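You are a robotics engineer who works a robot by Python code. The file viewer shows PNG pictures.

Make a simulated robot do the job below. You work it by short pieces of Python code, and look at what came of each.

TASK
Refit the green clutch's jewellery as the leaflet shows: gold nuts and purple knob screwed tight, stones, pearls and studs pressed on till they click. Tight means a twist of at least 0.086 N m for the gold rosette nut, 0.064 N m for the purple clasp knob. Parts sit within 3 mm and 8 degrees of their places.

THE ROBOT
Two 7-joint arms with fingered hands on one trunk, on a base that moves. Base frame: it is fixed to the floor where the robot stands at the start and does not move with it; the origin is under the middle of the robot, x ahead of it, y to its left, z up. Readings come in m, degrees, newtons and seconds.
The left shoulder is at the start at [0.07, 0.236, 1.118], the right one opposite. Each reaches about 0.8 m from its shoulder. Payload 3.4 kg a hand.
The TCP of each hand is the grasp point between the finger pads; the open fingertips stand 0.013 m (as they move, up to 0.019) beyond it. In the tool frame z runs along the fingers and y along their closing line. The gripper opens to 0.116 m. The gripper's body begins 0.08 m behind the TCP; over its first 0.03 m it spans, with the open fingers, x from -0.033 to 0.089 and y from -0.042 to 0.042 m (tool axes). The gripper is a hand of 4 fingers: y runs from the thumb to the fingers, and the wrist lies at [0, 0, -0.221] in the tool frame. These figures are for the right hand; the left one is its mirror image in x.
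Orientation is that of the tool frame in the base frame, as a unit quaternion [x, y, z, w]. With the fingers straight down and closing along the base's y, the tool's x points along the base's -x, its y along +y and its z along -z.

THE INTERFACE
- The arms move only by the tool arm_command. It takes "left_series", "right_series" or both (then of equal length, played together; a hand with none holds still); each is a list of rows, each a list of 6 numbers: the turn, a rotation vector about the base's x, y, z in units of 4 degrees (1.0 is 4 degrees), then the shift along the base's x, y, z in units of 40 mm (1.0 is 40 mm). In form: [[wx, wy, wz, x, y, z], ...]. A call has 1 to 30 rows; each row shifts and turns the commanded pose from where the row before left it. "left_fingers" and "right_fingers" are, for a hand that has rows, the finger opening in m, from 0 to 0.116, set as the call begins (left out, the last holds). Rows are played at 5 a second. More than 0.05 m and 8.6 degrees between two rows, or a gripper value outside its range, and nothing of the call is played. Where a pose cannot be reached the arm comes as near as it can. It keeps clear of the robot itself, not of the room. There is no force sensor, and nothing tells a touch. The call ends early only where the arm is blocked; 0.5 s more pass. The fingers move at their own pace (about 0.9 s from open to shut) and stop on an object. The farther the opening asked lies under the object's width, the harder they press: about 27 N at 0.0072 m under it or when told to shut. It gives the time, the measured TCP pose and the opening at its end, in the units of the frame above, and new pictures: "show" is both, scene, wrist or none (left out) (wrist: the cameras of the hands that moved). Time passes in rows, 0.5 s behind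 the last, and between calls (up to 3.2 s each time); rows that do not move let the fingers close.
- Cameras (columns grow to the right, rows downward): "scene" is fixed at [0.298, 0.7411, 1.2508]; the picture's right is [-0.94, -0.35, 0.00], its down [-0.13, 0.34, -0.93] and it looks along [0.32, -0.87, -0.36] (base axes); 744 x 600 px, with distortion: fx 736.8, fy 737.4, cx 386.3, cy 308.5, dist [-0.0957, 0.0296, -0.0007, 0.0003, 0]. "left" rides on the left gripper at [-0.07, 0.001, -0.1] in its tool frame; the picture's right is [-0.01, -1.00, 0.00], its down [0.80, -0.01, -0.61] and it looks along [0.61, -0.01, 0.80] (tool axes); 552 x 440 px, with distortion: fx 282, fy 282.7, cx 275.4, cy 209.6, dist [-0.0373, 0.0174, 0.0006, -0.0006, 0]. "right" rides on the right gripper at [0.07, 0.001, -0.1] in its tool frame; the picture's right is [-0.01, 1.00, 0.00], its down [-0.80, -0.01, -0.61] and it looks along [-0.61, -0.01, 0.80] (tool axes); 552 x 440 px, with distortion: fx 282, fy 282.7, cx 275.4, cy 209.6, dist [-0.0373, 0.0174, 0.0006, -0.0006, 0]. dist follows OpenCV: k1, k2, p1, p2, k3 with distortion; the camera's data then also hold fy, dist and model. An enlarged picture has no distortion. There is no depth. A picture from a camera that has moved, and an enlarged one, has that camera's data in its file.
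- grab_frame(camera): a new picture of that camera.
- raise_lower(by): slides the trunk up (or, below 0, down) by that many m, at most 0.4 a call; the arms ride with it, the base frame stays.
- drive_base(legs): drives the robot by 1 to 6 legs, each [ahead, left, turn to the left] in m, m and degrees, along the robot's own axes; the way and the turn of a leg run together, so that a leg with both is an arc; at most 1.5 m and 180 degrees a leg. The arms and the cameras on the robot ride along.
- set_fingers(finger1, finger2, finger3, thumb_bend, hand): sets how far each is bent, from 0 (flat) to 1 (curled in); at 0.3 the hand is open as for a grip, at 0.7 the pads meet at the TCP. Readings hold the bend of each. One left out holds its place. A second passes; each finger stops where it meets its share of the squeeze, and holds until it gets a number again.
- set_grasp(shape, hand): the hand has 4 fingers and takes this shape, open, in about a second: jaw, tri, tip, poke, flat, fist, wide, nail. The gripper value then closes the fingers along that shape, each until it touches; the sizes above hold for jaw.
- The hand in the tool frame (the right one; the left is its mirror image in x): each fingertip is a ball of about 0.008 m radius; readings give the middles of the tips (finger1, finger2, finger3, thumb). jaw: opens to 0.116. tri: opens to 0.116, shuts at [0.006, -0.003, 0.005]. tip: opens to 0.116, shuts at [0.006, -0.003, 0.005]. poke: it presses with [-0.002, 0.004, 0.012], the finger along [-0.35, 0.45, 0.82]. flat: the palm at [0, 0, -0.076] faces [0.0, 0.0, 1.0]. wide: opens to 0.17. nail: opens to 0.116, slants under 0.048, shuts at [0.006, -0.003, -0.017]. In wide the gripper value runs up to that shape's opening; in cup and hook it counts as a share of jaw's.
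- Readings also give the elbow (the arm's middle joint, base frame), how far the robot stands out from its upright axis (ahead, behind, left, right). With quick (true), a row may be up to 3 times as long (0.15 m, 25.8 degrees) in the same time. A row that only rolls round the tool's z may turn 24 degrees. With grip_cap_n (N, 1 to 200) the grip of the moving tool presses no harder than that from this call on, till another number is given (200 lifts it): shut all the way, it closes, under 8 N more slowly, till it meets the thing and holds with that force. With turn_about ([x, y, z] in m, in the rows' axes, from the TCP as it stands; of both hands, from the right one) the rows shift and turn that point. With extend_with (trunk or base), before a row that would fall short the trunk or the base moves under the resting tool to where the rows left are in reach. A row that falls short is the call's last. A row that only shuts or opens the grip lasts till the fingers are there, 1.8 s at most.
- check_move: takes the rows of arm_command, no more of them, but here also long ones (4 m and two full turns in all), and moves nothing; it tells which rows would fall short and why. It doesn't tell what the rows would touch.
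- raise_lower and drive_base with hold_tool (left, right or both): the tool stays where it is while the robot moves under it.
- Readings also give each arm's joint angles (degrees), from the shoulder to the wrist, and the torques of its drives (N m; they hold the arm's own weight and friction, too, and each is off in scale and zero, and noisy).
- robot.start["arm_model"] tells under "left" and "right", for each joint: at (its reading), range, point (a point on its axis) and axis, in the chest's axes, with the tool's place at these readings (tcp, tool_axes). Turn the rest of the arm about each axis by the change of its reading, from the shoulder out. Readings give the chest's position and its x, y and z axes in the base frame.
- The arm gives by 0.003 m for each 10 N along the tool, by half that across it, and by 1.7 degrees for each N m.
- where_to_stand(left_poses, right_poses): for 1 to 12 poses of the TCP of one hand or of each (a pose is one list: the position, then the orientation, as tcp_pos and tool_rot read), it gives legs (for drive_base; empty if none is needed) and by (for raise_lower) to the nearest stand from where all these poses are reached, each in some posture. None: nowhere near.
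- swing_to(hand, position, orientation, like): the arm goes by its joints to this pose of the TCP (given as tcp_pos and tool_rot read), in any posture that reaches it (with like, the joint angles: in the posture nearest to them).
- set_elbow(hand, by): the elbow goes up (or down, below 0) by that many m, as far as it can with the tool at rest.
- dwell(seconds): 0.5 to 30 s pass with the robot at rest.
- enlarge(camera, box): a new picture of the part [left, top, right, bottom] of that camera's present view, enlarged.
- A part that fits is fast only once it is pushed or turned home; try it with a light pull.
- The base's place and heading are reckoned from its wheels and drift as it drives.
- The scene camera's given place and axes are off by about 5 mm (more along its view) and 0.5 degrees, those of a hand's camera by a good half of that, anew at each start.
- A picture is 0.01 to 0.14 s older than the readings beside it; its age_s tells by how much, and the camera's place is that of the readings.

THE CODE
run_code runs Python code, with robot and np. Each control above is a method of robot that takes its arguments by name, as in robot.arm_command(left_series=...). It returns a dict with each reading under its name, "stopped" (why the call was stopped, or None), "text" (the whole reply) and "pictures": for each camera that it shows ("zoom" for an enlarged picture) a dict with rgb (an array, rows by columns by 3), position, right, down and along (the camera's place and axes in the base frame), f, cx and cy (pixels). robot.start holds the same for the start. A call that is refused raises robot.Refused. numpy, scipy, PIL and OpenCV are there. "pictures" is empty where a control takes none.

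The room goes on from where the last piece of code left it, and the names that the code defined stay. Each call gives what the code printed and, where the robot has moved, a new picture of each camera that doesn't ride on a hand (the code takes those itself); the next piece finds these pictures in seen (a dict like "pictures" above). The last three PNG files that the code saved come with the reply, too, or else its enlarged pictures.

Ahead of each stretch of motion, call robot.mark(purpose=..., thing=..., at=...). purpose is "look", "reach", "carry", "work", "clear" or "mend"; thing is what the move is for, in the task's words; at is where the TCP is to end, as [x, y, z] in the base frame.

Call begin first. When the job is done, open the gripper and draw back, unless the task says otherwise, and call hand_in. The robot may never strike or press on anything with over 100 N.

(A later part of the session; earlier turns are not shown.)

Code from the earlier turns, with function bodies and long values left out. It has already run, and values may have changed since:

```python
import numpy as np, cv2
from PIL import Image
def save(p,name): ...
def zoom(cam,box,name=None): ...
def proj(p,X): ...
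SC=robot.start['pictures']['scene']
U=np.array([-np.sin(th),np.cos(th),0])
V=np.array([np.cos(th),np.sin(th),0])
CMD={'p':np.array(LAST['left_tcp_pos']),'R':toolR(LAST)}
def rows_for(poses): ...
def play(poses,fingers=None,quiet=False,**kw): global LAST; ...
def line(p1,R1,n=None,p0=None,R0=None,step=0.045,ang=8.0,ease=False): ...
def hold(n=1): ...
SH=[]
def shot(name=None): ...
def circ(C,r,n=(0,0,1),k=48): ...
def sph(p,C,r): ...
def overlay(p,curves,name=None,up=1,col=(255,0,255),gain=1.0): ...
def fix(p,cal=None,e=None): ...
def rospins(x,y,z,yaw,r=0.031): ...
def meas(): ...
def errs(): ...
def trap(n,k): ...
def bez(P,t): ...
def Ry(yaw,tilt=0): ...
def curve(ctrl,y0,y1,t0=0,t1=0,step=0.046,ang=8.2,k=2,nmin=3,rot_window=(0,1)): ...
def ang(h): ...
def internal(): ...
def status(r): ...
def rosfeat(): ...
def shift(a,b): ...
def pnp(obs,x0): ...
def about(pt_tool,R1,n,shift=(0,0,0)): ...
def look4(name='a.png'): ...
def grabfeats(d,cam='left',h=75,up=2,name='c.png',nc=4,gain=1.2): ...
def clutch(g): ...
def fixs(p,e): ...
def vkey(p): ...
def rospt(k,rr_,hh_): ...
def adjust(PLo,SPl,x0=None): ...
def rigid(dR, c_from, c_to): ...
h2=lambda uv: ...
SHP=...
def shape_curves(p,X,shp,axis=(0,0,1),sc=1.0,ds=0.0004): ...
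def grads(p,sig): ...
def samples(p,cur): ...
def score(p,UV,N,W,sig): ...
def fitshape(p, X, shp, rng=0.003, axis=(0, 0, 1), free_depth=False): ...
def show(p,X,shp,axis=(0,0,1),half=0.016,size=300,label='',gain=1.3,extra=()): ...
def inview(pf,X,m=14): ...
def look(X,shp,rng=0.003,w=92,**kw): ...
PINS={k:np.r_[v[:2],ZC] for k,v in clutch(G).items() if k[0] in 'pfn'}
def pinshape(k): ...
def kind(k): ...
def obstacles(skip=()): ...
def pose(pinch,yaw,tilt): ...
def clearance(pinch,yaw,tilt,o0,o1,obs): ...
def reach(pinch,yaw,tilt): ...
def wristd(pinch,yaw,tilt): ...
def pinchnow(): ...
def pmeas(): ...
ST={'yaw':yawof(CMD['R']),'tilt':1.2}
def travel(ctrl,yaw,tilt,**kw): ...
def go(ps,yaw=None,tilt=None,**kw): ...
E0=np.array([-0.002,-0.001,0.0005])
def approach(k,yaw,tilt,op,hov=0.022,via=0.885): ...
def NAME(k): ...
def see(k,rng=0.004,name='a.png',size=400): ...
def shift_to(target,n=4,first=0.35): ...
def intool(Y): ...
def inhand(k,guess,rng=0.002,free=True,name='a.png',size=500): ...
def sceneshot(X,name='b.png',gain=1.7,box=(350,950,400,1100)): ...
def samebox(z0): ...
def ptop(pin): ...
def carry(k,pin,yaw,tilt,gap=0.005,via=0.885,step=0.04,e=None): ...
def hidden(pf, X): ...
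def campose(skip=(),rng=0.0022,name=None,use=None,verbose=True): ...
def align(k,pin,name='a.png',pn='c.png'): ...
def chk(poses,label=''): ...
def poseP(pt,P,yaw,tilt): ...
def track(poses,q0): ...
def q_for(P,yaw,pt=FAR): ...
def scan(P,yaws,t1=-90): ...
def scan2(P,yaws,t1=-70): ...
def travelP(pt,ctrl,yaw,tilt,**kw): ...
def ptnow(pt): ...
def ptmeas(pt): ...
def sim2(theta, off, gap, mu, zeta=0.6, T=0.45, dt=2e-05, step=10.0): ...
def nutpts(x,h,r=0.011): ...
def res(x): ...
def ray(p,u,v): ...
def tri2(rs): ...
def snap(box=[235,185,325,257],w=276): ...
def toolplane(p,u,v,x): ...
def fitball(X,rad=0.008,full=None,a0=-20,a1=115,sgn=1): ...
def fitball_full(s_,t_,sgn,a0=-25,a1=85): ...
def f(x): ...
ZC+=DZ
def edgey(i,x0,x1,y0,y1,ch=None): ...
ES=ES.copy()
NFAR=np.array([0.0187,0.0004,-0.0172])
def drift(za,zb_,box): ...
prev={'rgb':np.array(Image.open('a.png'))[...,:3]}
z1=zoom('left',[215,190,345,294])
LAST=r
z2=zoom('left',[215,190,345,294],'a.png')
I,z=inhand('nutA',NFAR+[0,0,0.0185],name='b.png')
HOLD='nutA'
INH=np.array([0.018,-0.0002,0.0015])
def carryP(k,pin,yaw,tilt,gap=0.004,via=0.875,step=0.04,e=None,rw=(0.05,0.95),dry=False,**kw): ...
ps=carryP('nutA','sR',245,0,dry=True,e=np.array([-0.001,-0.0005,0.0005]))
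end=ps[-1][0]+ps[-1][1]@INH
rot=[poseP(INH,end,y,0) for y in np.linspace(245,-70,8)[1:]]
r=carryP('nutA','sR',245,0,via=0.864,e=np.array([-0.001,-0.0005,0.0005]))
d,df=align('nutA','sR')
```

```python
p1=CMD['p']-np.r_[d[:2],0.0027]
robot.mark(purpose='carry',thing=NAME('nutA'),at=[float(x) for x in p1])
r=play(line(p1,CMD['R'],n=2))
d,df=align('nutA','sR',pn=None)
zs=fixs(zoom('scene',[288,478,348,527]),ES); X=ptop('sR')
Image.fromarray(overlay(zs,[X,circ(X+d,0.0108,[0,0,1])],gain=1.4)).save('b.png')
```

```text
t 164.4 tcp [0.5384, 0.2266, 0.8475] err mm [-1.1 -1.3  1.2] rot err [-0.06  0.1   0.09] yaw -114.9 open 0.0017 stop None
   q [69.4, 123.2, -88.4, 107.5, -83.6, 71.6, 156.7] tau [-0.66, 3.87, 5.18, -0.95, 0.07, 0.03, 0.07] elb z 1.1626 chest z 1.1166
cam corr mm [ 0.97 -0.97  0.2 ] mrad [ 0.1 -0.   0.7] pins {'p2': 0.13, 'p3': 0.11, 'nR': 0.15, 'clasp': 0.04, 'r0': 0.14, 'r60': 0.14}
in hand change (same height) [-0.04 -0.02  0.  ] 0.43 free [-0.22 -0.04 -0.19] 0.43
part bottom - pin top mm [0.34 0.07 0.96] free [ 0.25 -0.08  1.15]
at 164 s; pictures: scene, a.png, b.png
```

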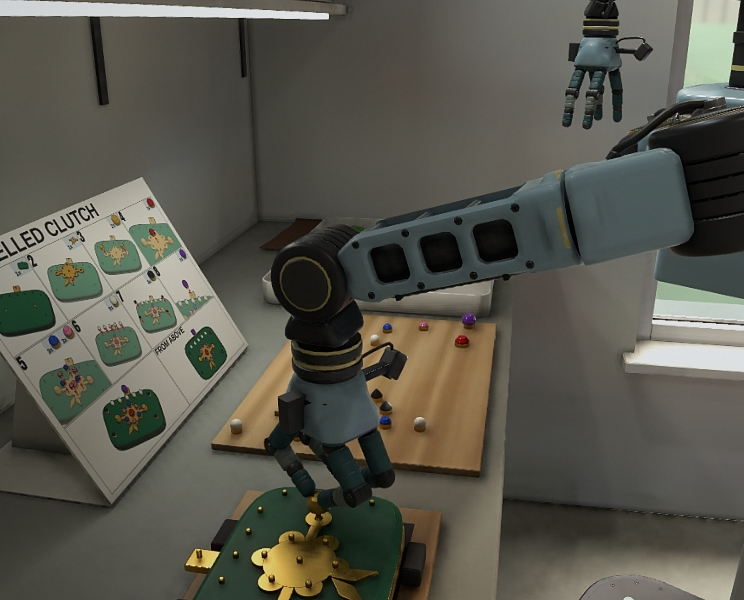

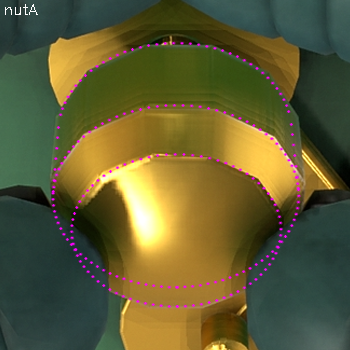

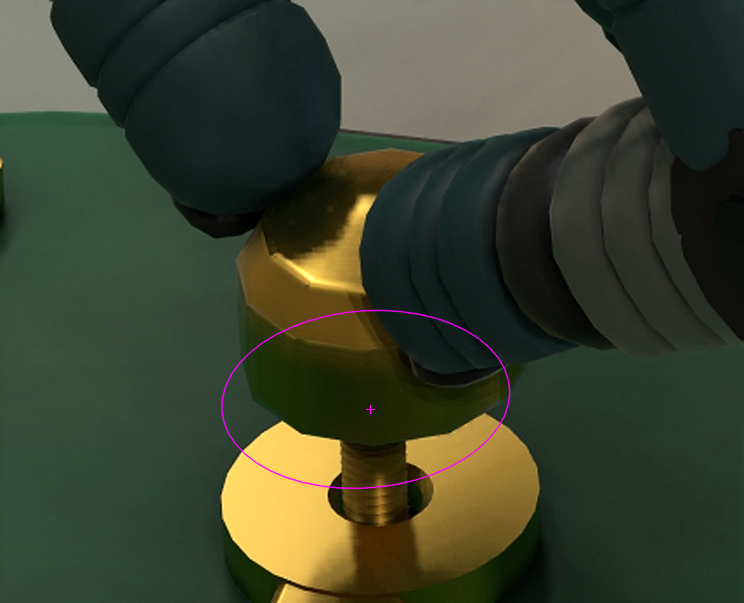

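```python
zs=fixs(zoom('scene',[268,468,378,557]),ES); tp,Rt=meas()
cur=[sph(zs,tp+Rt@np.array(t_),0.0076) for t_ in LAST['left_fingertips']]+[circ(tp+Rt@INH,0.0108,[0,0,1]),circ(PINS['sR']+[0,0,0.004],0.012,[0,0,1])]+[ptop(k) for k in PINS]
Image.fromarray(overlay(zs,cur,gain=1.4)).save('b.png'); print(PINS['sR'],PINS['rc'],PINS['p5'],tp)
```

```text
[0.5447 0.242  0.8318] [0.5342 0.3007 0.8358] [0.6016 0.2486 0.8318] [0.5368 0.2266 0.8463]
at 164 s; pictures: b.png
```

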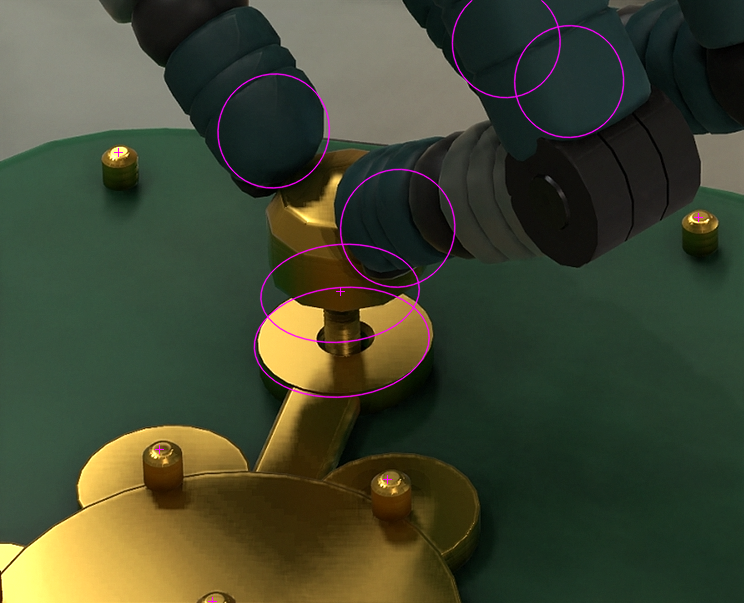

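```python
shot(); T_,n=campose(skip=['sR','clasp']); tp,Rt=meas()
Y,sc,z=look(tp+Rt@INH,SHP['nut'],rng=0.0025,w=110); o0=T_(z['position']); d0=T_(Y)-o0; d0/=np.linalg.norm(d0)
zs=fixs(zoom('scene',[288,478,348,527]),ES)
Year,sce=fitshape(dict(zs,_c={}),PINS['sR'],[('side',0.0025,0.005,0.008)],rng=0.001); print('stud in scene - model',(Year-PINS['sR'])*1e3)
X,e=tri2([(o0,d0),ray(zs,386,357)]); print('tri',(X-ptop('sR'))*1e3,e,'in tool',Rt.T@(X-(T_(tp)))*1e3)
a=np.radians(245+15+30*np.arange(13))
def ring(c,r_,h): return c+np.stack([r_*np.cos(a),r_*np.sin(a),np.full(13,h)],1)
Image.fromarray(overlay(zs,[ring(X,.011,0),ring(X,.011,.0086),ring(X,.0091,.0127),circ(PINS['sR']+[0,0,0.004],0.012,[0,0,1])],gain=1.5)).save('b.png')
```

```text
cam corr mm [ 0.96 -0.98  0.22] mrad [0.  0.  0.6] pins {'p2': 0.13, 'p3': 0.12, 'nR': 0.14, 'r0': 0.13, 'r60': 0.14}
stud in scene - model [ 0.0847 -0.3468  0.    ]
tri [-0.5024 -1.9039  3.4886] [np.float64(0.007439758004798044), np.float64(0.007439758005040341)] in tool [15.8302 -0.1715 -1.0129]
at 164 s; pictures: b.png
```

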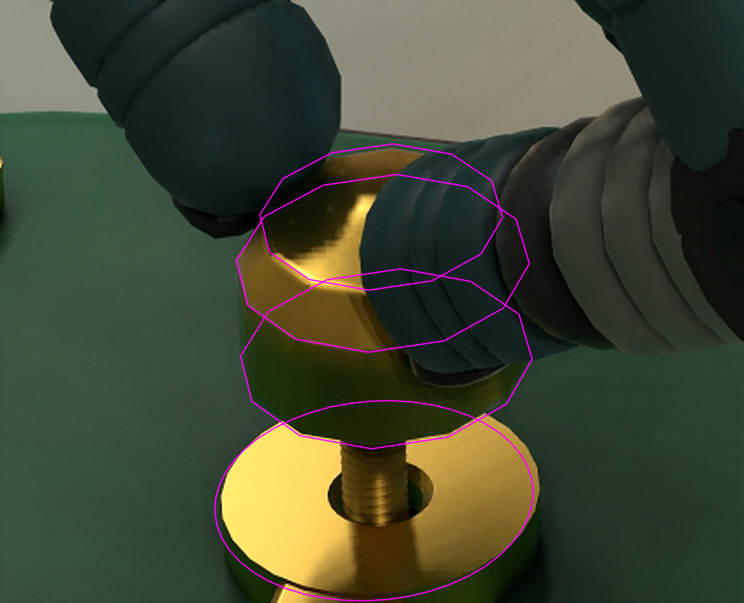

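```python
ZT=0.7798; INH=np.array([0.0158,-0.0002,-0.001])
SHP['nut']=[(a_,r_*0.98,*rest) for a_,r_,*rest in SHP['nut']]
dd=X-ptop('sR'); p0=CMD['p'].copy()
ps=[(p0-np.r_[dd[:2]*a,(dd[2]+0.003)*b],CMD['R']) for a,b in ((0.8,0.15),(1,0.4),(1,0.7),(1,1))]
r=play(ps); print(r['left_fingertips'])
def nutring(c,yaw,r_=0.01078):
    a=np.radians(yaw+15+30*np.arange(13)); g=lambda r2,h: c+np.stack([r2*np.cos(a),r2*np.sin(a),np.full(13,h)],1)
    return [g(r_,0),g(r_,.0086),g(r_*0.83,.0127)]
def nutcheck(pin,name='b.png'):
    shot(); T_,n=campose(skip=[pin,'clasp'],verbose=False); tp,Rt=meas()
    Y,sc,z=look(tp+Rt@INH,SHP['nut'],rng=0.0025,w=110); print('n',n,'in-hand change',np.round((intool(Y)-INH)*1e3,2),round(sc,2),'nut - stud top',np.round((T_(Y)-ptop(pin))*1e3,2))
    u,v=proj(fixs(SC,ES),PINS[pin]+[0,0,0.014]); v=min(v,573)
    zs=fixs(zoom('scene',[u-32,v-26,u+32,v+26]),ES); Image.fromarray(overlay(zs,nutring(T_(Y),ST['yaw'])[:2],gain=1.5)).save(name); return T_(Y)
Yn=nutcheck('sR')
```

```text
t 165.5 tcp [0.5399, 0.2289, 0.8401] err mm [-0.1 -0.9  0.3] rot err [-0.16  0.04  0.09] yaw -114.9 open 0.0017 stop None
   q [69.1, 122.7, -89.4, 106.8, -83.8, 70.4, 156.3] tau [-0.51, 2.87, 5.31, -0.87, -0.03, -0.05, 0.09] elb z 1.1593 chest z 1.1166
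[[-0.0186, 0.0065, -0.0183], [0.018, 0.0131, -0.0181], [0.0189, -0.0143, -0.0169], [-0.0192, -0.0061, -0.0177]]
n 6 in-hand change [-0.04 -0.03  0.  ] 0.42 nut - stud top [-0.39  0.52 -3.15]
at 165 s; pictures: scene, b.png
```

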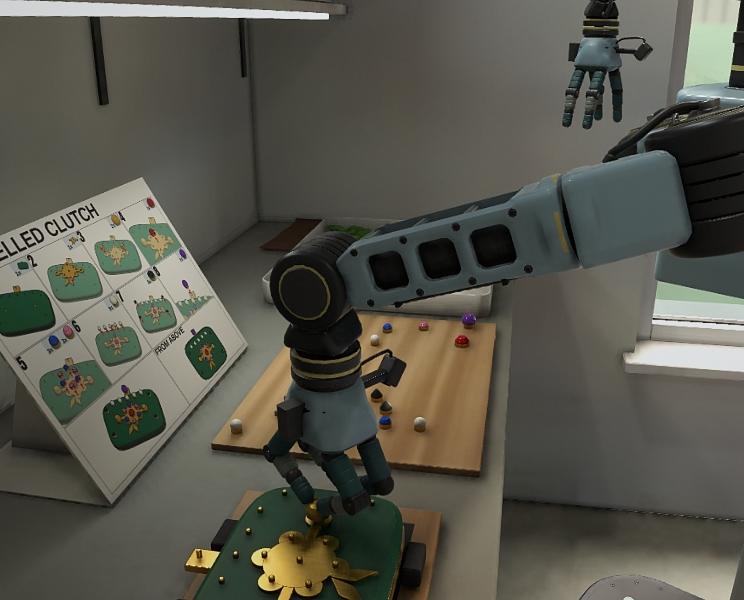

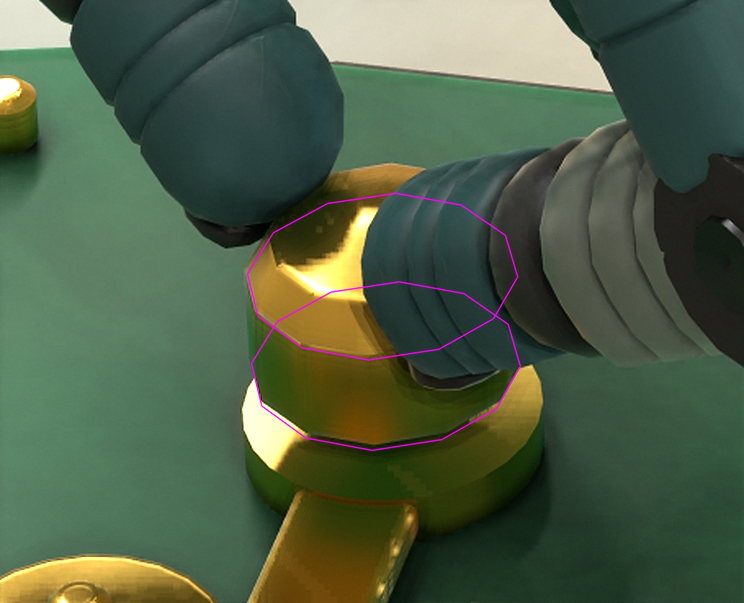

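```python
dd=Yn-ptop('sR'); p1=CMD['p']-np.r_[dd[:2]*0.7,0.0025]
r=play(line(p1,CMD['R'],n=2)); print(r['left_fingertips'])
Yn=nutcheck('sR')
```

```text
t 166.2 tcp [0.5407, 0.2292, 0.8401] err mm [ 0.5 -0.3  2.8] rot err [-0.16  0.04  0.09] yaw -114.9 open 0.0016 stop None
   q [69.0, 122.6, -89.6, 106.8, -83.9, 70.1, 156.5] tau [-0.68, 3.08, 4.43, -0.78, 0.23, 0.32, 0.07] elb z 1.1631 chest z 1.1166
[[-0.0186, 0.0065, -0.0183], [0.0188, 0.0124, -0.0186], [0.0187, -0.013, -0.0197], [-0.0192, -0.0061, -0.0177]]
n 5 in-hand change [-1.36 -0.13 -0.  ] 0.43 nut - stud top [-0.5  -1.27 -4.5 ]
at 166 s; pictures: scene, b.png
```

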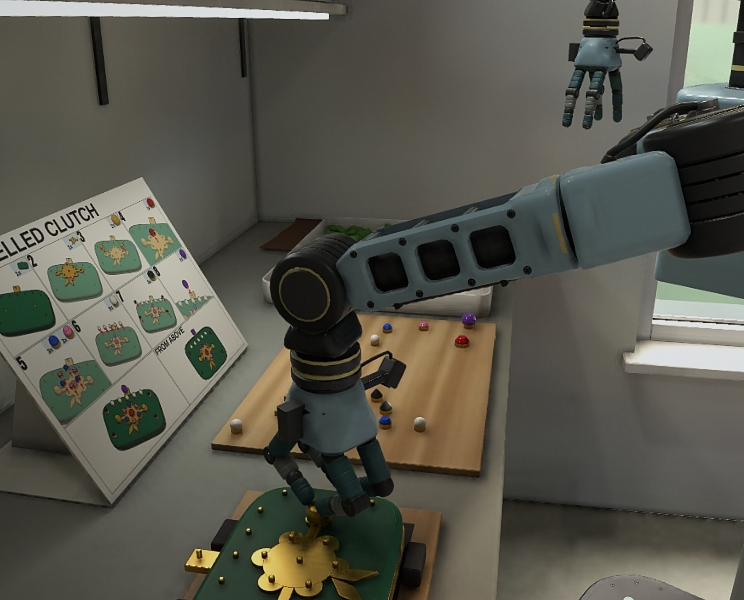

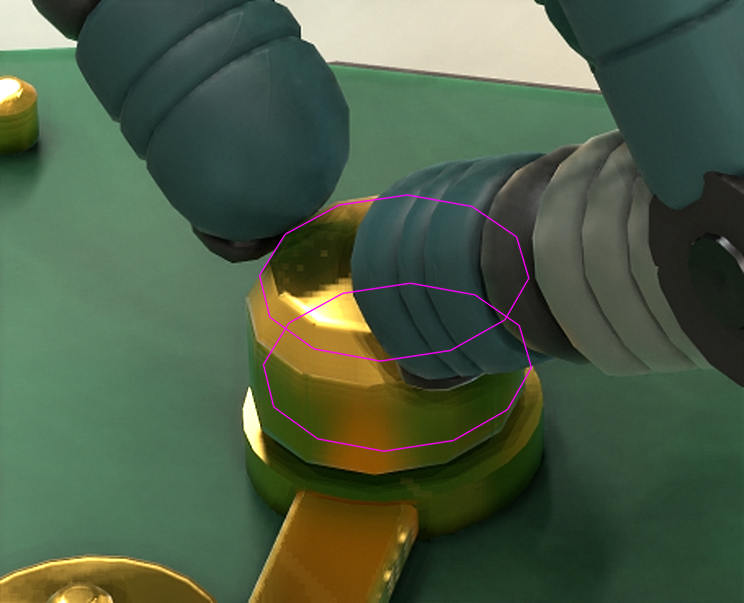

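```python
def turn(pt,dyaw,dz=0.0,step=15.0,shift=(0,0,0),dry=False,**kw):
    n=int(np.ceil(abs(dyaw)/step))+1; s=trap(n,1); P=ptnow(pt); y0=ST['yaw']
    ps=[poseP(pt,P+np.array([0,0,dz])*a+np.array(shift)*min(1,3*a),y0+dyaw*a,ST['tilt']) for a in s]
    if dry: return ps
    return go(ps,y0+dyaw,ST['tilt'],quick=True,**kw)
zA=zoom('left',[235,195,325,267],'a.png')
robot.mark(purpose='work',thing=NAME('nutA'),at=[float(x) for x in turn(INH,-90,dry=True)[-1][0]])
r=turn(INH,-90,step=12); print(r['left_fingertips'])
zB=zoom('left',[235,195,325,267]); Image.fromarray(np.hstack([zA['rgb'],zB['rgb']])).save('a.png')
Yn=nutcheck('sR')
```

```text
t 168.6 tcp [0.5322, 0.2501, 0.8396] err mm [-0.1 -0.3  2.3] rot err [-0.2   0.16  0.04] yaw 155.0 open 0.0017 stop None
   q [72.1, 123.9, -91.1, 103.9, -83.7, 72.2, 61.9] tau [-0.7, 2.37, 4.52, -0.3, 0.26, 0.3, -0.06] elb z 1.152 chest z 1.1124
[[-0.0186, 0.0065, -0.0183], [0.0188, 0.0124, -0.0186], [0.0187, -0.013, -0.0197], [-0.0192, -0.0061, -0.0177]]
n 6 in-hand change [-1.46 -0.1  -0.  ] 0.43 nut - stud top [-1.6   1.12 -4.44]
at 169 s; pictures: scene, a.png, b.png
```

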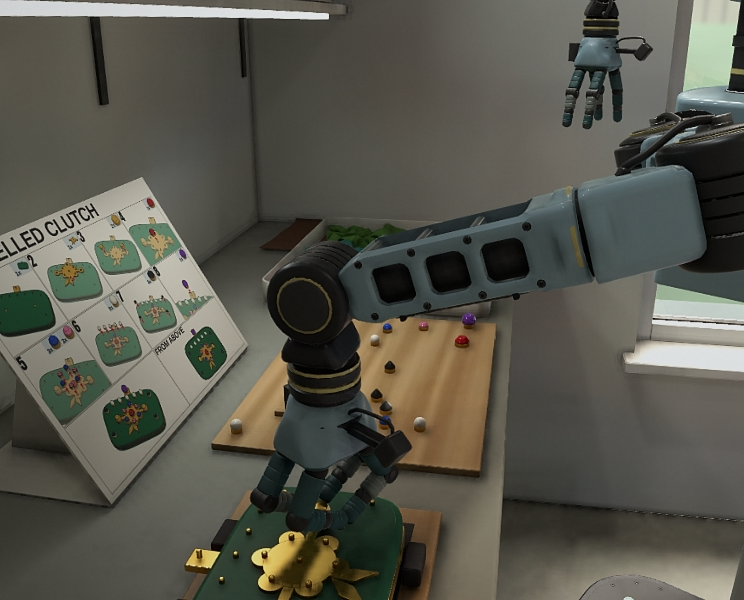

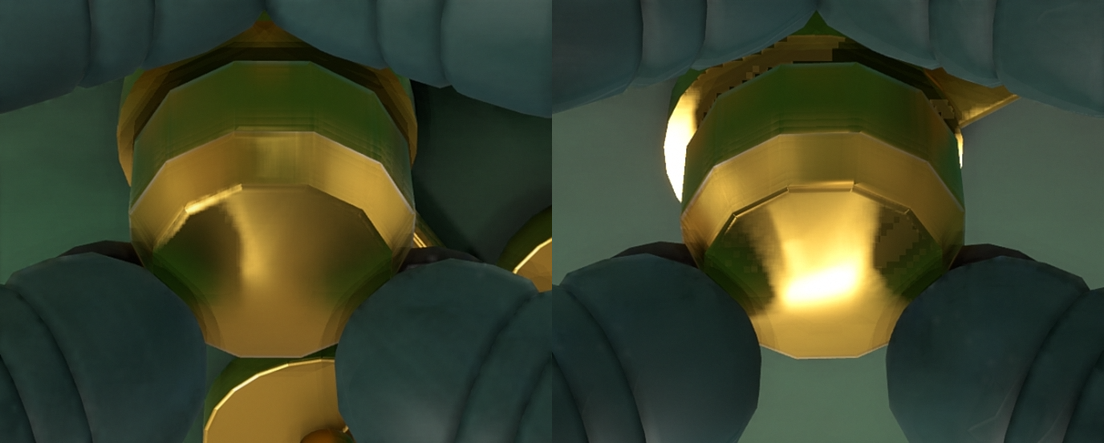

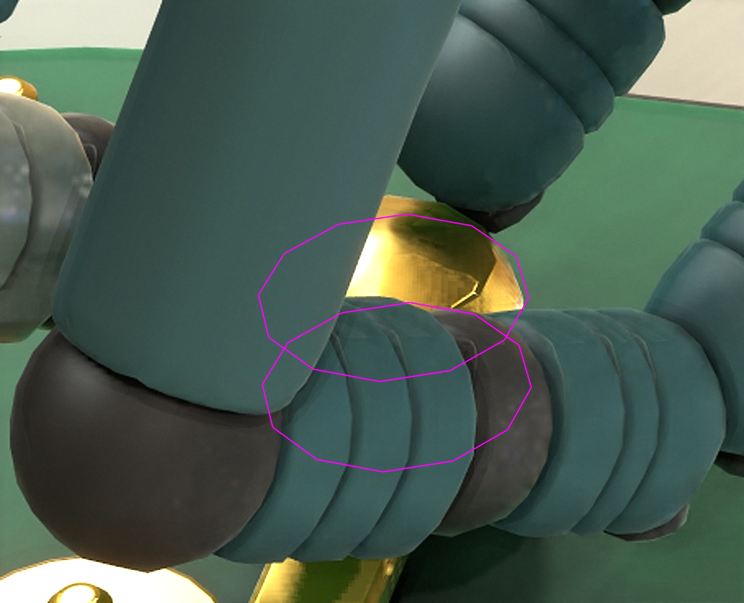

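```python
def axisheight(pin,shp,guess,T_):
    Y,sc,z=look(guess,shp,rng=0.0025,w=110); o0=T_(z['position']); d0=T_(Y)-o0; A=PINS[pin]
    t=((A-o0)[:2]@d0[:2])/(d0[:2]@d0[:2]); X=o0+d0*t; lat=np.cross(np.r_[d0[:2],0]/np.linalg.norm(d0[:2]),X-A)[2]
    tp,Rt=meas(); I=Rt.T@((z['position']+(Y-z['position'])*t)-tp)
    return X[2]-A[2],lat,I,sc
def nutstate(pin,name='a.png',shp='nut',base=0.004,box=[235,195,325,267]):
    global INH
    shot(); T_,n=campose(skip=[pin,'clasp'],verbose=False); tp,Rt=meas()
    h,lat,I,sc=axisheight(pin,SHP[shp],tp+Rt@INH,T_); print('n',n,'gap above seat mm',round((h-base)*1e3,2),'lateral',round(lat*1e3,2),'in tool',np.round(I*1e3,2),round(sc,2))
    a=zoom('left',box)['rgb']
    u,v=proj(fixs(SC,ES),PINS[pin]+[0,0,0.014]); v=min(v,573)
    zs=fixs(zoom('scene',[u-32,v-26,u+32,v+26]),ES); b=cv2.resize(overlay(zs,nutring(PINS[pin]+[0,0,h],ST['yaw'])[:2],gain=1.3),(547,443))
    Image.fromarray(np.hstack([a,b])).save(name); return h-base,I
g,I=nutstate('sR')
r=turn(INH,-110,dz=-0.0003,step=14); print(r['left_fingertips'])
g,I=nutstate('sR')
```

```text
n 6 gap above seat mm 1.47 lateral 0.38 in tool [16.23 -0.36  1.27] 0.44
t 170.9 tcp [0.5569, 0.2548, 0.8381] err mm [-0.9 -0.4  1.1] rot err [-0.18  0.42 -0.08] yaw 44.9 open 0.0017 stop None
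   q [74.9, 118.5, -91.4, 98.0, -84.6, 74.8, -48.3] tau [-0.73, 2.14, 4.97, -0.76, 0.01, 0.34, -0.06] elb z 1.141 chest z 1.1131
[[-0.0186, 0.0065, -0.0183], [0.0199, 0.0116, -0.0189], [0.0187, -0.013, -0.0197], [-0.0192, -0.0061, -0.0177]]
n 7 gap above seat mm 0.93 lateral 0.08 in tool [16.03 -0.19  1.62] 0.44
at 171 s; pictures: scene, a.png
```

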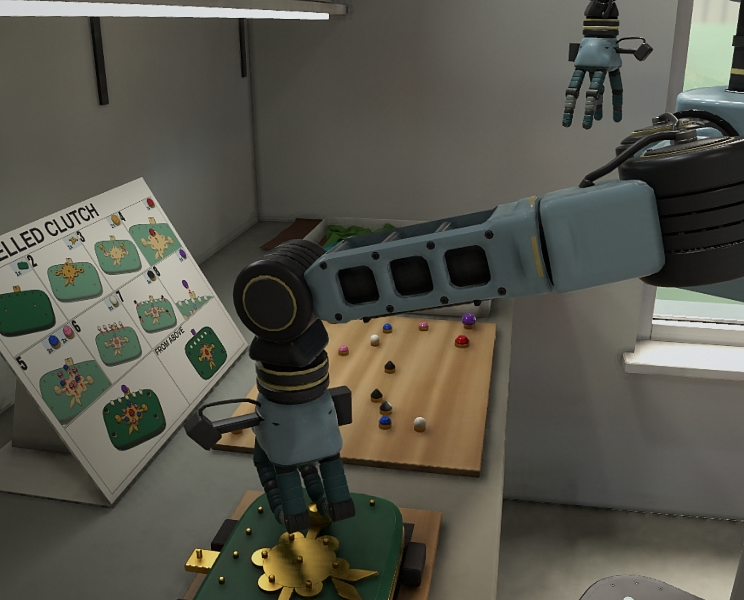

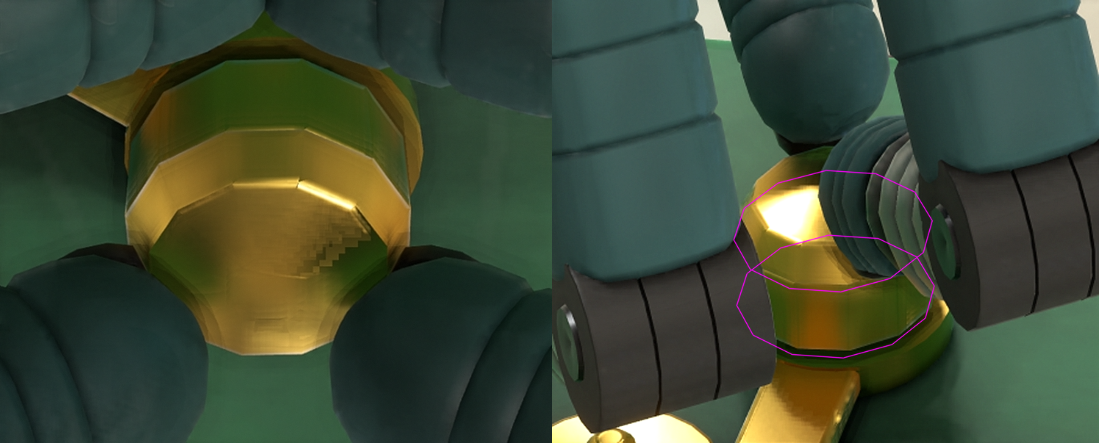

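```python
INH=np.array([0.016,-0.0002,0.0012])
r=turn(INH,-112,dz=-0.0008,step=16); print(r['left_fingertips'])
g,I=nutstate('sR')
u,v=proj(fixs(SC,ES),PINS['sR']+[0,0,0.014]); BOXR=[u-32,v-26,u+32,v+26]; zoom('scene',BOXR,'b.png')
```

```text
t 173.1 tcp [0.5527, 0.228, 0.8393] err mm [-0.3 -1.1  3.1] rot err [-0.09 -0.35 -0.16] yaw -67.2 open 0.0016 stop None
   q [77.6, 120.3, -93.1, 104.7, -87.3, 74.8, -155.3] tau [-0.12, 1.14, 4.13, -0.3, 0.44, 0.11, 0.0] elb z 1.1352 chest z 1.116
[[-0.0186, 0.0065, -0.0183], [0.0199, 0.0116, -0.0189], [0.0192, -0.012, -0.019], [-0.0192, -0.0061, -0.0177]]
n 4 gap above seat mm 2.57 lateral 0.12 in tool [16.13  0.04  1.28] 0.46
at 173 s; pictures: scene, a.png, b.png
```

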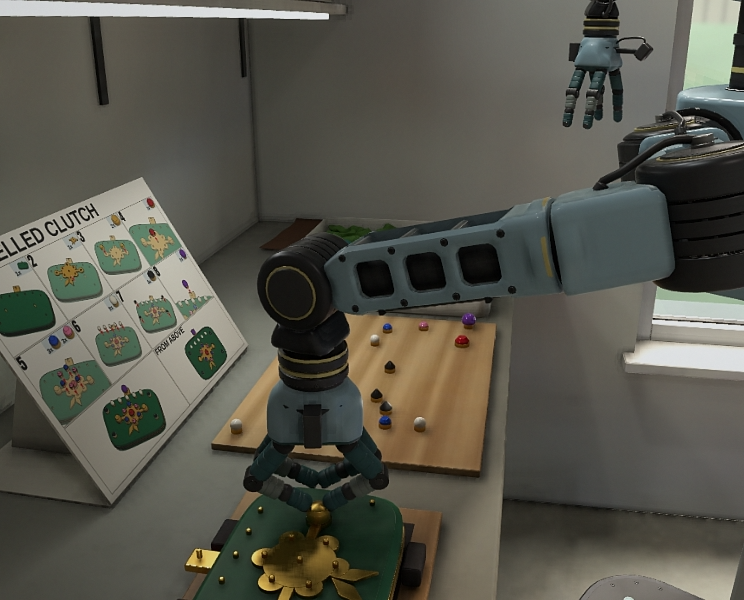

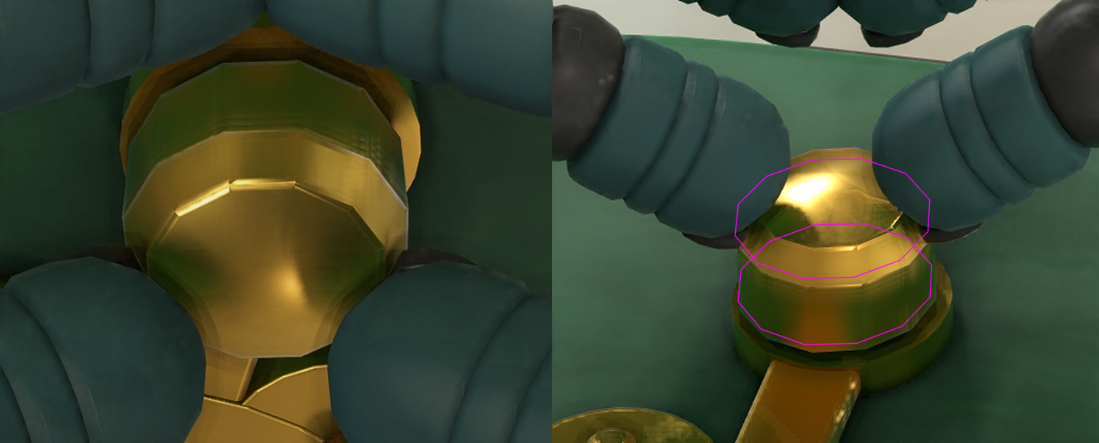

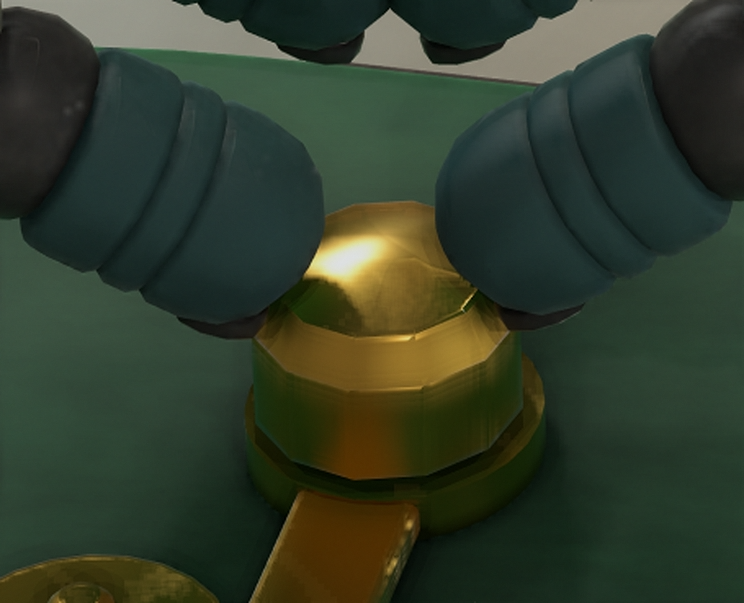

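```python
def taus(n=12):
    T=[]
    for i in range(n):
        r=robot.grab_frame(camera='left')
        if 'left_joint torques' not in r: return None
        T.append(r['left_joint torques'])
    return np.array(T)
print(robot.grab_frame(camera='left').keys())
NAX=np.array([0.0185,0.0002,-0.0012])
def rewind(pin,yaw,op=0.022,dz=0.0,e=np.array([-0.0005,-0.0007,0.0]),step=24,pt=None):
    pt=NAX if pt is None else pt
    P0=ptnow(pt); P1=np.r_[PINS[pin][:2]-e[:2],P0[2]+dz]; y0=ST['yaw']; n=int(np.ceil(abs(yaw-y0)/step))+1
    ps=hold(1)+[poseP(pt,P0+(P1-P0)*a,y0+(yaw-y0)*a,ST['tilt']) for a in trap(n,1)]
    robot.mark(purpose='reach',thing=NAME(HOLD),at=[float(x) for x in ps[-1][0]])
    return go(ps,yaw,ST['tilt'],quick=True,fingers=op)
r=rewind('sR',253); print(r['left_fingertips'])
INH=NAX.copy(); g,I=nutstate('sR')
```

```text
dict_keys(['stopped', 'text', 'taken', 'pictures'])
t 177.5 tcp [0.5398, 0.223, 0.8377] err mm [ 0.2 -2.1  1.5] rot err [-0.3   0.21  0.17] yaw -106.8 open 0.0213 stop None
   q [69.5, 122.7, -89.6, 107.7, -84.1, 70.6, 165.2] tau [0.59, 3.24, 5.04, -1.33, 0.12, 0.02, 0.08] elb z 1.157 chest z 1.1159
[[-0.0196, 0.0193, -0.0169], [0.019, 0.0191, -0.0171], [0.0196, -0.0185, -0.0172], [-0.0192, -0.0192, -0.0171]]
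n 6 gap above seat mm 1.32 lateral -0.08 in tool [20.64  1.46 -0.06] 0.47
at 177 s; pictures: scene, a.png
```

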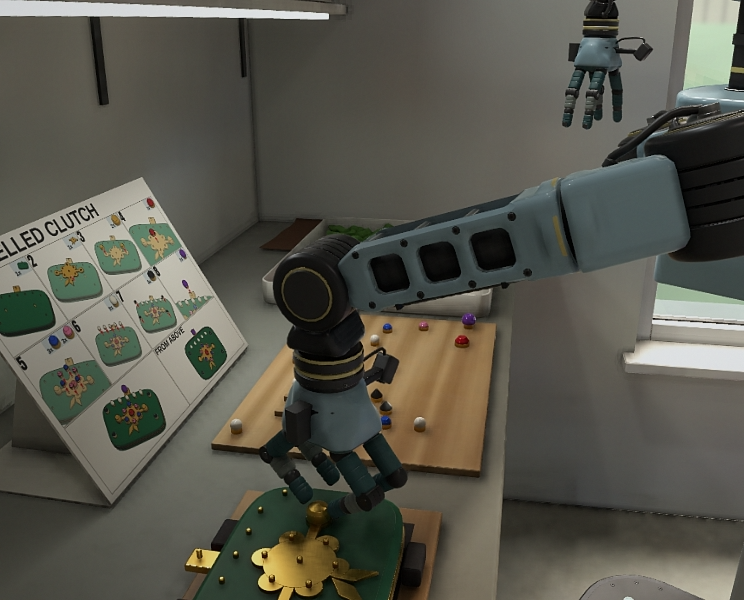

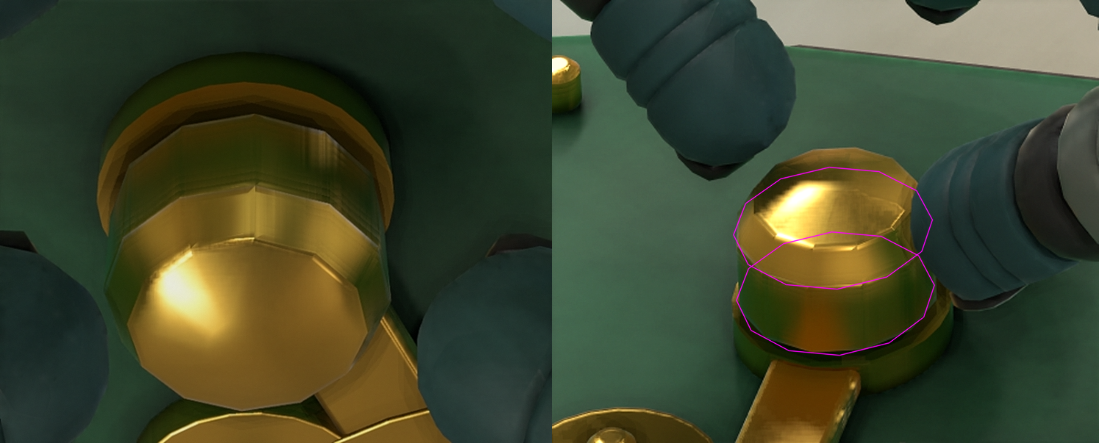

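```python
tp,Rt=meas(); dW=Rt@(I-NAX); print(dW*1e3)
robot.mark(purpose='work',thing=NAME('nutA'),at=[float(x) for x in CMD['p']+dW])
p1=CMD['p']+np.r_[dW[:2]*0.7,-0.0005]
r=play([(p1,CMD['R'])]*3,fingers=0.0,grip_cap_n=7); print(r['left_fingertips'])
g,I=nutstate('sR',name='b.png')
r=turn(NAX,-330,dz=-0.0007,step=18,shift=-np.r_[dW[:2]*0.35,0]); print(r['left_fingertips'])
g,I=nutstate('sR')
```

```text
[ 1.821   1.6787 -1.1464]
t 178.6 tcp [0.5411, 0.2246, 0.837] err mm [ 0.2 -1.6  1.3] rot err [-0.16  0.02  0.17] yaw -106.8 open 0.0026 stop None
   q [69.4, 122.4, -89.5, 107.3, -84.1, 70.7, 165.0] tau [-0.05, 3.45, 5.49, -0.99, 0.04, 0.06, -0.01] elb z 1.1584 chest z 1.1159
[[-0.0186, 0.0088, -0.0165], [0.0182, 0.0138, -0.0179], [0.0188, -0.014, -0.0169], [-0.0196, -0.0072, -0.0178]]
n 6 gap above seat mm 1.01 lateral -0.08 in tool [19.36  0.23  0.39] 0.4
t 183.2 tcp [0.55, 0.2251, 0.8372] err mm [ 0.2 -0.1  2.2] rot err [ 0.11 -0.23 -0.09] yaw -77.1 open 0.0026 stop None
   q [77.0, 121.0, -92.8, 106.0, -87.5, 74.5, -164.4] tau [-1.23, 0.36, 4.6, 0.78, 0.48, 0.17, -0.01] elb z 1.1376 chest z 1.1132
[[-0.0184, 0.0075, -0.0187], [0.019, 0.0132, -0.0194], [0.0198, -0.012, -0.0197], [-0.0185, -0.0057, -0.0182]]
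n 6 gap above seat mm 0.37 lateral 0.1 in tool [17.79  0.5   1.31] 0.38
at 183 s; pictures: scene, b.png, a.png
```

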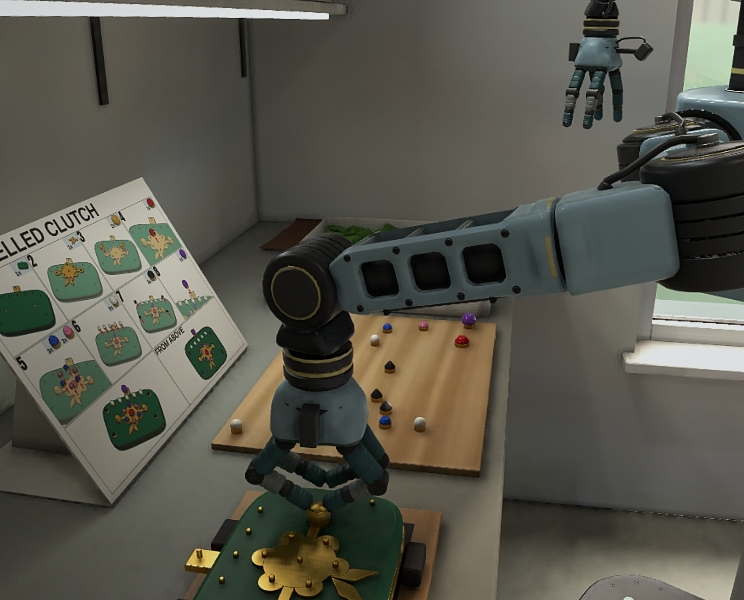

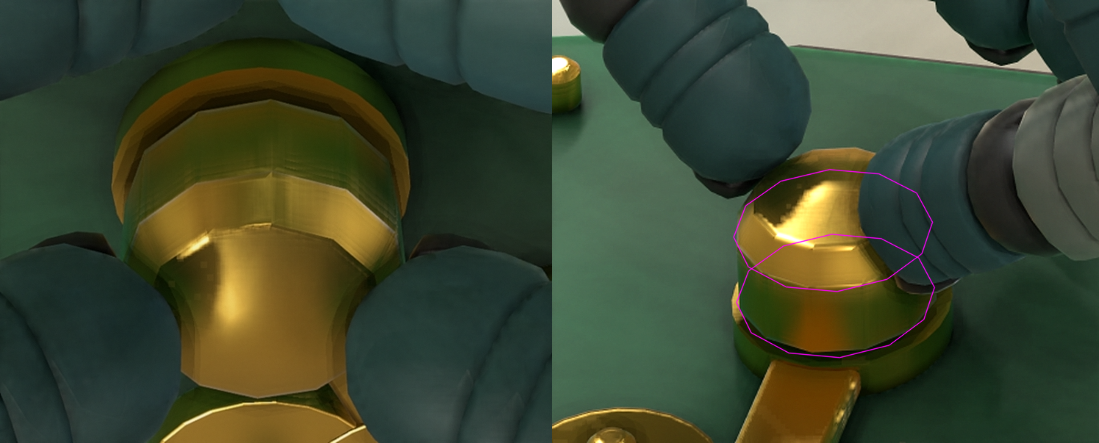

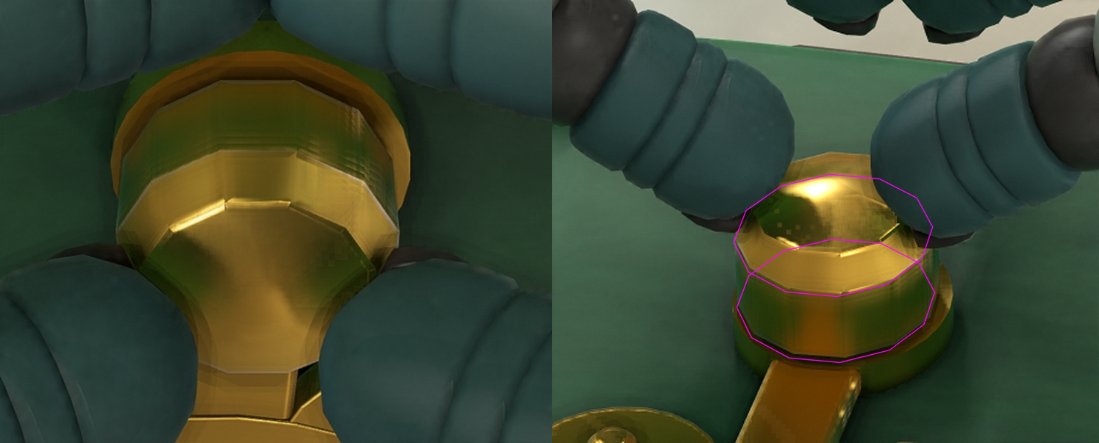

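```python
r=rewind('sR',253,e=np.array([-0.0012,-0.0018,0]))
zs1=zoom('scene',BOXR)
robot.mark(purpose='work',thing=NAME('nutA'),at=[float(x) for x in CMD['p']])
r=play(hold(3),fingers=0.0,grip_cap_n=7); print(r['left_fingertips'])
g,I=nutstate('sR',name='b.png')
r=turn(NAX,-180,dz=-0.0003,step=18,shift=[-0.0004,-0.0006,0]); print(r['left_fingertips'])
g,I=nutstate('sR')
```

```text
t 187.6 tcp [0.5398, 0.226, 0.8371] err mm [-0.5 -0.2  2.1] rot err [0.02 0.16 0.33] yaw -106.7 open 0.0223 stop None
   q [68.2, 122.8, -88.6, 107.7, -83.8, 70.4, 165.4] tau [-0.67, 3.11, 5.5, -1.62, 0.05, 0.1, 0.07] elb z 1.1601 chest z 1.1107
t 189.2 tcp [0.5376, 0.2253, 0.8376] err mm [-2.7 -0.9  2.6] rot err [0.09 0.07 0.33] yaw -106.7 open 0.0031 stop None
   q [68.3, 122.9, -88.5, 107.7, -83.8, 70.4, 165.3] tau [-0.38, 3.11, 5.01, -0.67, 0.09, -0.27, 0.08] elb z 1.1601 chest z 1.1108
[[-0.0194, 0.0071, -0.0189], [0.0196, 0.0139, -0.0184], [0.0186, -0.0111, -0.0172], [-0.0197, -0.007, -0.0181]]
n 6 gap above seat mm 0.09 lateral 0.04 in tool [18.89  1.67  1.42] 0.36
t 192.0 tcp [0.5524, 0.2597, 0.8385] err mm [ 1.3 -1.1  3.8] rot err [0.02 0.16 0.01] yaw 73.0 open 0.0035 stop None
   q [75.0, 119.3, -92.3, 97.9, -84.7, 73.8, -21.3] tau [-0.91, 2.11, 3.8, -0.69, 0.06, 0.87, 0.0] elb z 1.1432 chest z 1.1152
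[[-0.0194, 0.0071, -0.0189], [0.0195, 0.0126, -0.0186], [0.0192, -0.0126, -0.018], [-0.0197, -0.007, -0.0181]]
n 7 gap above seat mm -0.67 lateral -0.42 in tool [18.98  1.39  2.25] 0.37
at 192 s; pictures: scene, b.png, a.png
```

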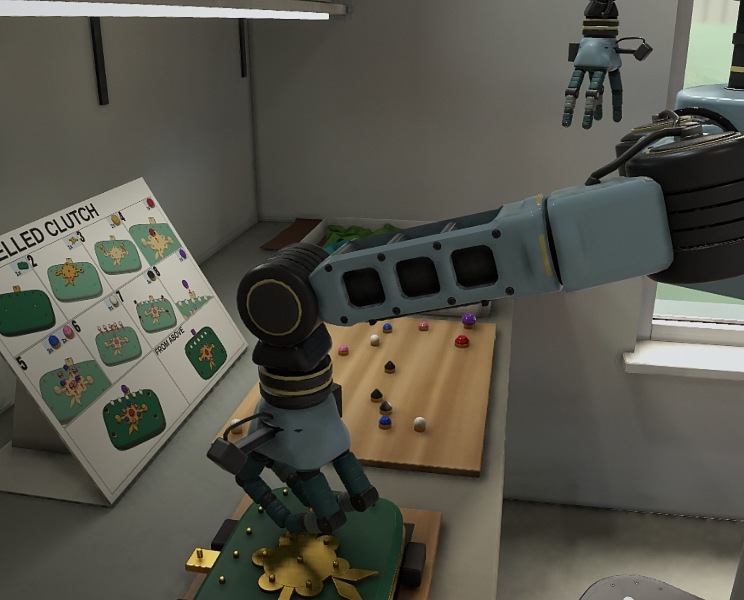

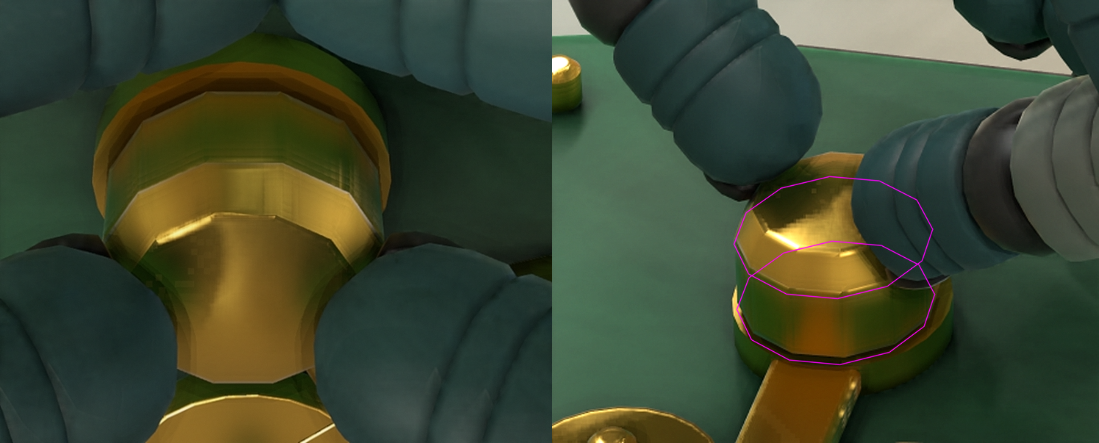

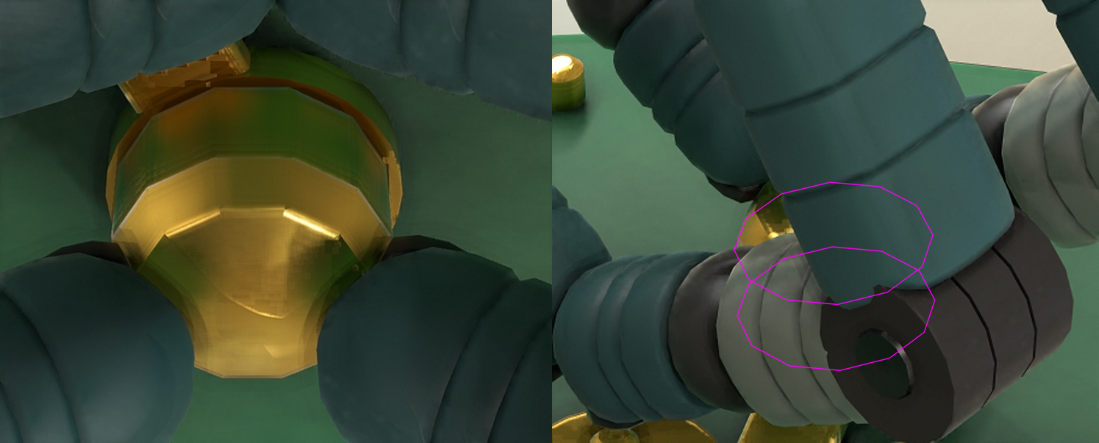

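```python
r=turn(NAX,-103,dz=0.0003,step=16); print(r['left_fingertips'])
g,I=nutstate('sR'); zs2=zoom('scene',BOXR); Image.fromarray(np.hstack([zs1['rgb'][150:560,200:600],zs2['rgb'][150:560,200:600]])).save('b.png')
```

```text
t 194.2 tcp [0.5595, 0.2323, 0.8393] err mm [-1.9 -1.5  4.3] rot err [-0.03 -0.11  0.23] yaw -29.8 open 0.003 stop None
   q [77.9, 118.5, -93.4, 102.3, -87.3, 74.9, -118.5] tau [0.03, 2.38, 5.5, -1.59, -0.15, 0.0, -0.12] elb z 1.1362 chest z 1.1171
[[-0.0194, 0.0071, -0.0189], [0.0195, 0.0126, -0.0186], [0.019, -0.0103, -0.0181], [-0.0197, -0.007, -0.0181]]
n 6 gap above seat mm 0.07 lateral -0.22 in tool [17.48  1.71  1.51] 0.39
at 194 s; pictures: scene, a.png, b.png
```

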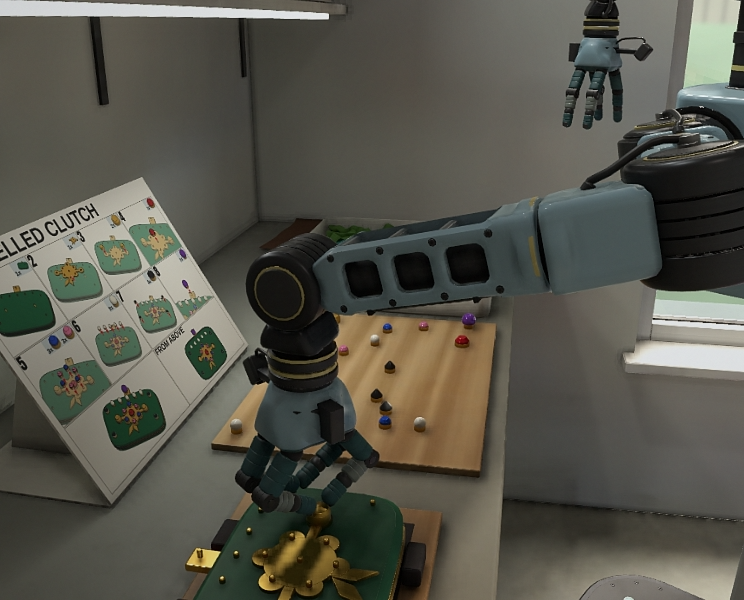

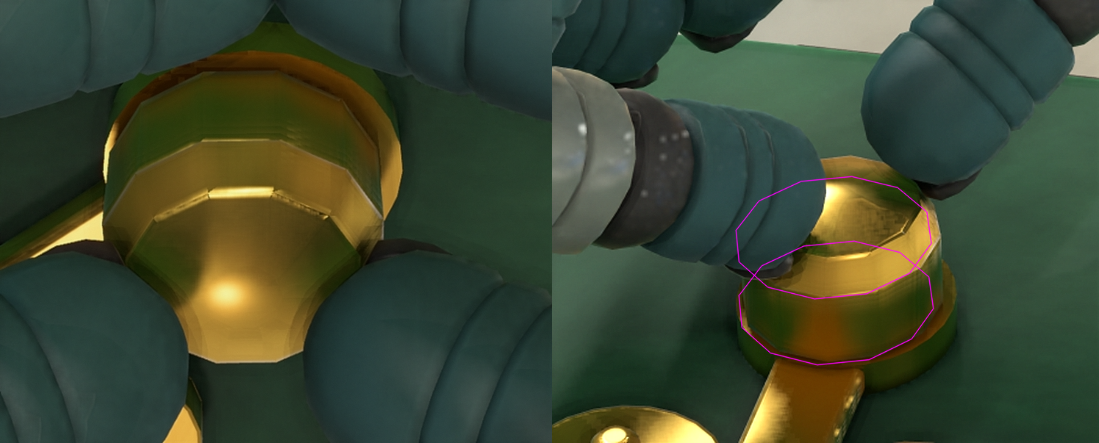

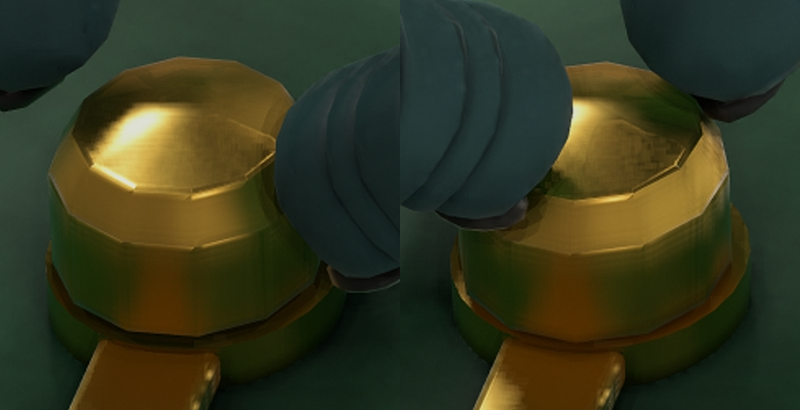

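```python
SIDE=np.array([0.0187,0.0004,-0.0172])
tp,Rt=meas(); e=np.array([-0.0012,-0.001,0.001])
P0=ptnow(SIDE); P1=PINS['sR']+[0,0,0.004+0.0078]-e
robot.mark(purpose='reach',thing=NAME('nutA'),at=[float(x) for x in poseP(SIDE,P1,-30,-10)[0]])
ps=hold(1)+[poseP(SIDE,P0+(P1-P0)*a,-30,-10*b) for a,b in ((0.1,0.4),(0.45,0.85),(0.8,1),(1,1))]
r=go(ps,-30,-10,fingers=0.028); print(r['left_fingertips'])
INH=SIDE+Ry(-30,-10).T@np.array([0,0,-0.0078])
g,I=nutstate('sR',box=[225,205,335,293]); print('pinch - nut base',Ry(-30,-10)@(SIDE-I)*1e3)
```

```text
t 196.2 tcp [0.5636, 0.2315, 0.8302] err mm [-0.6 -0.5  1.3] rot err [-0.12 -0.17  0.22] yaw -29.8 open 0.0283 stop None
   q [81.0, 123.7, -97.9, 103.5, -82.7, 65.4, -124.6] tau [-0.52, 2.14, 5.11, -0.71, 0.17, -0.2, -0.04] elb z 1.1326 chest z 1.1158
[[-0.0192, 0.0218, -0.0174], [0.0182, 0.0225, -0.0177], [0.0194, -0.0219, -0.0165], [-0.0187, -0.0215, -0.0171]]
n 4 gap above seat mm -0.37 lateral -0.48 in tool [19.71  1.1  -9.68] 0.46
pinch - nut base [-0.6156 -0.4511  7.5866]
at 196 s; pictures: scene, a.png
```

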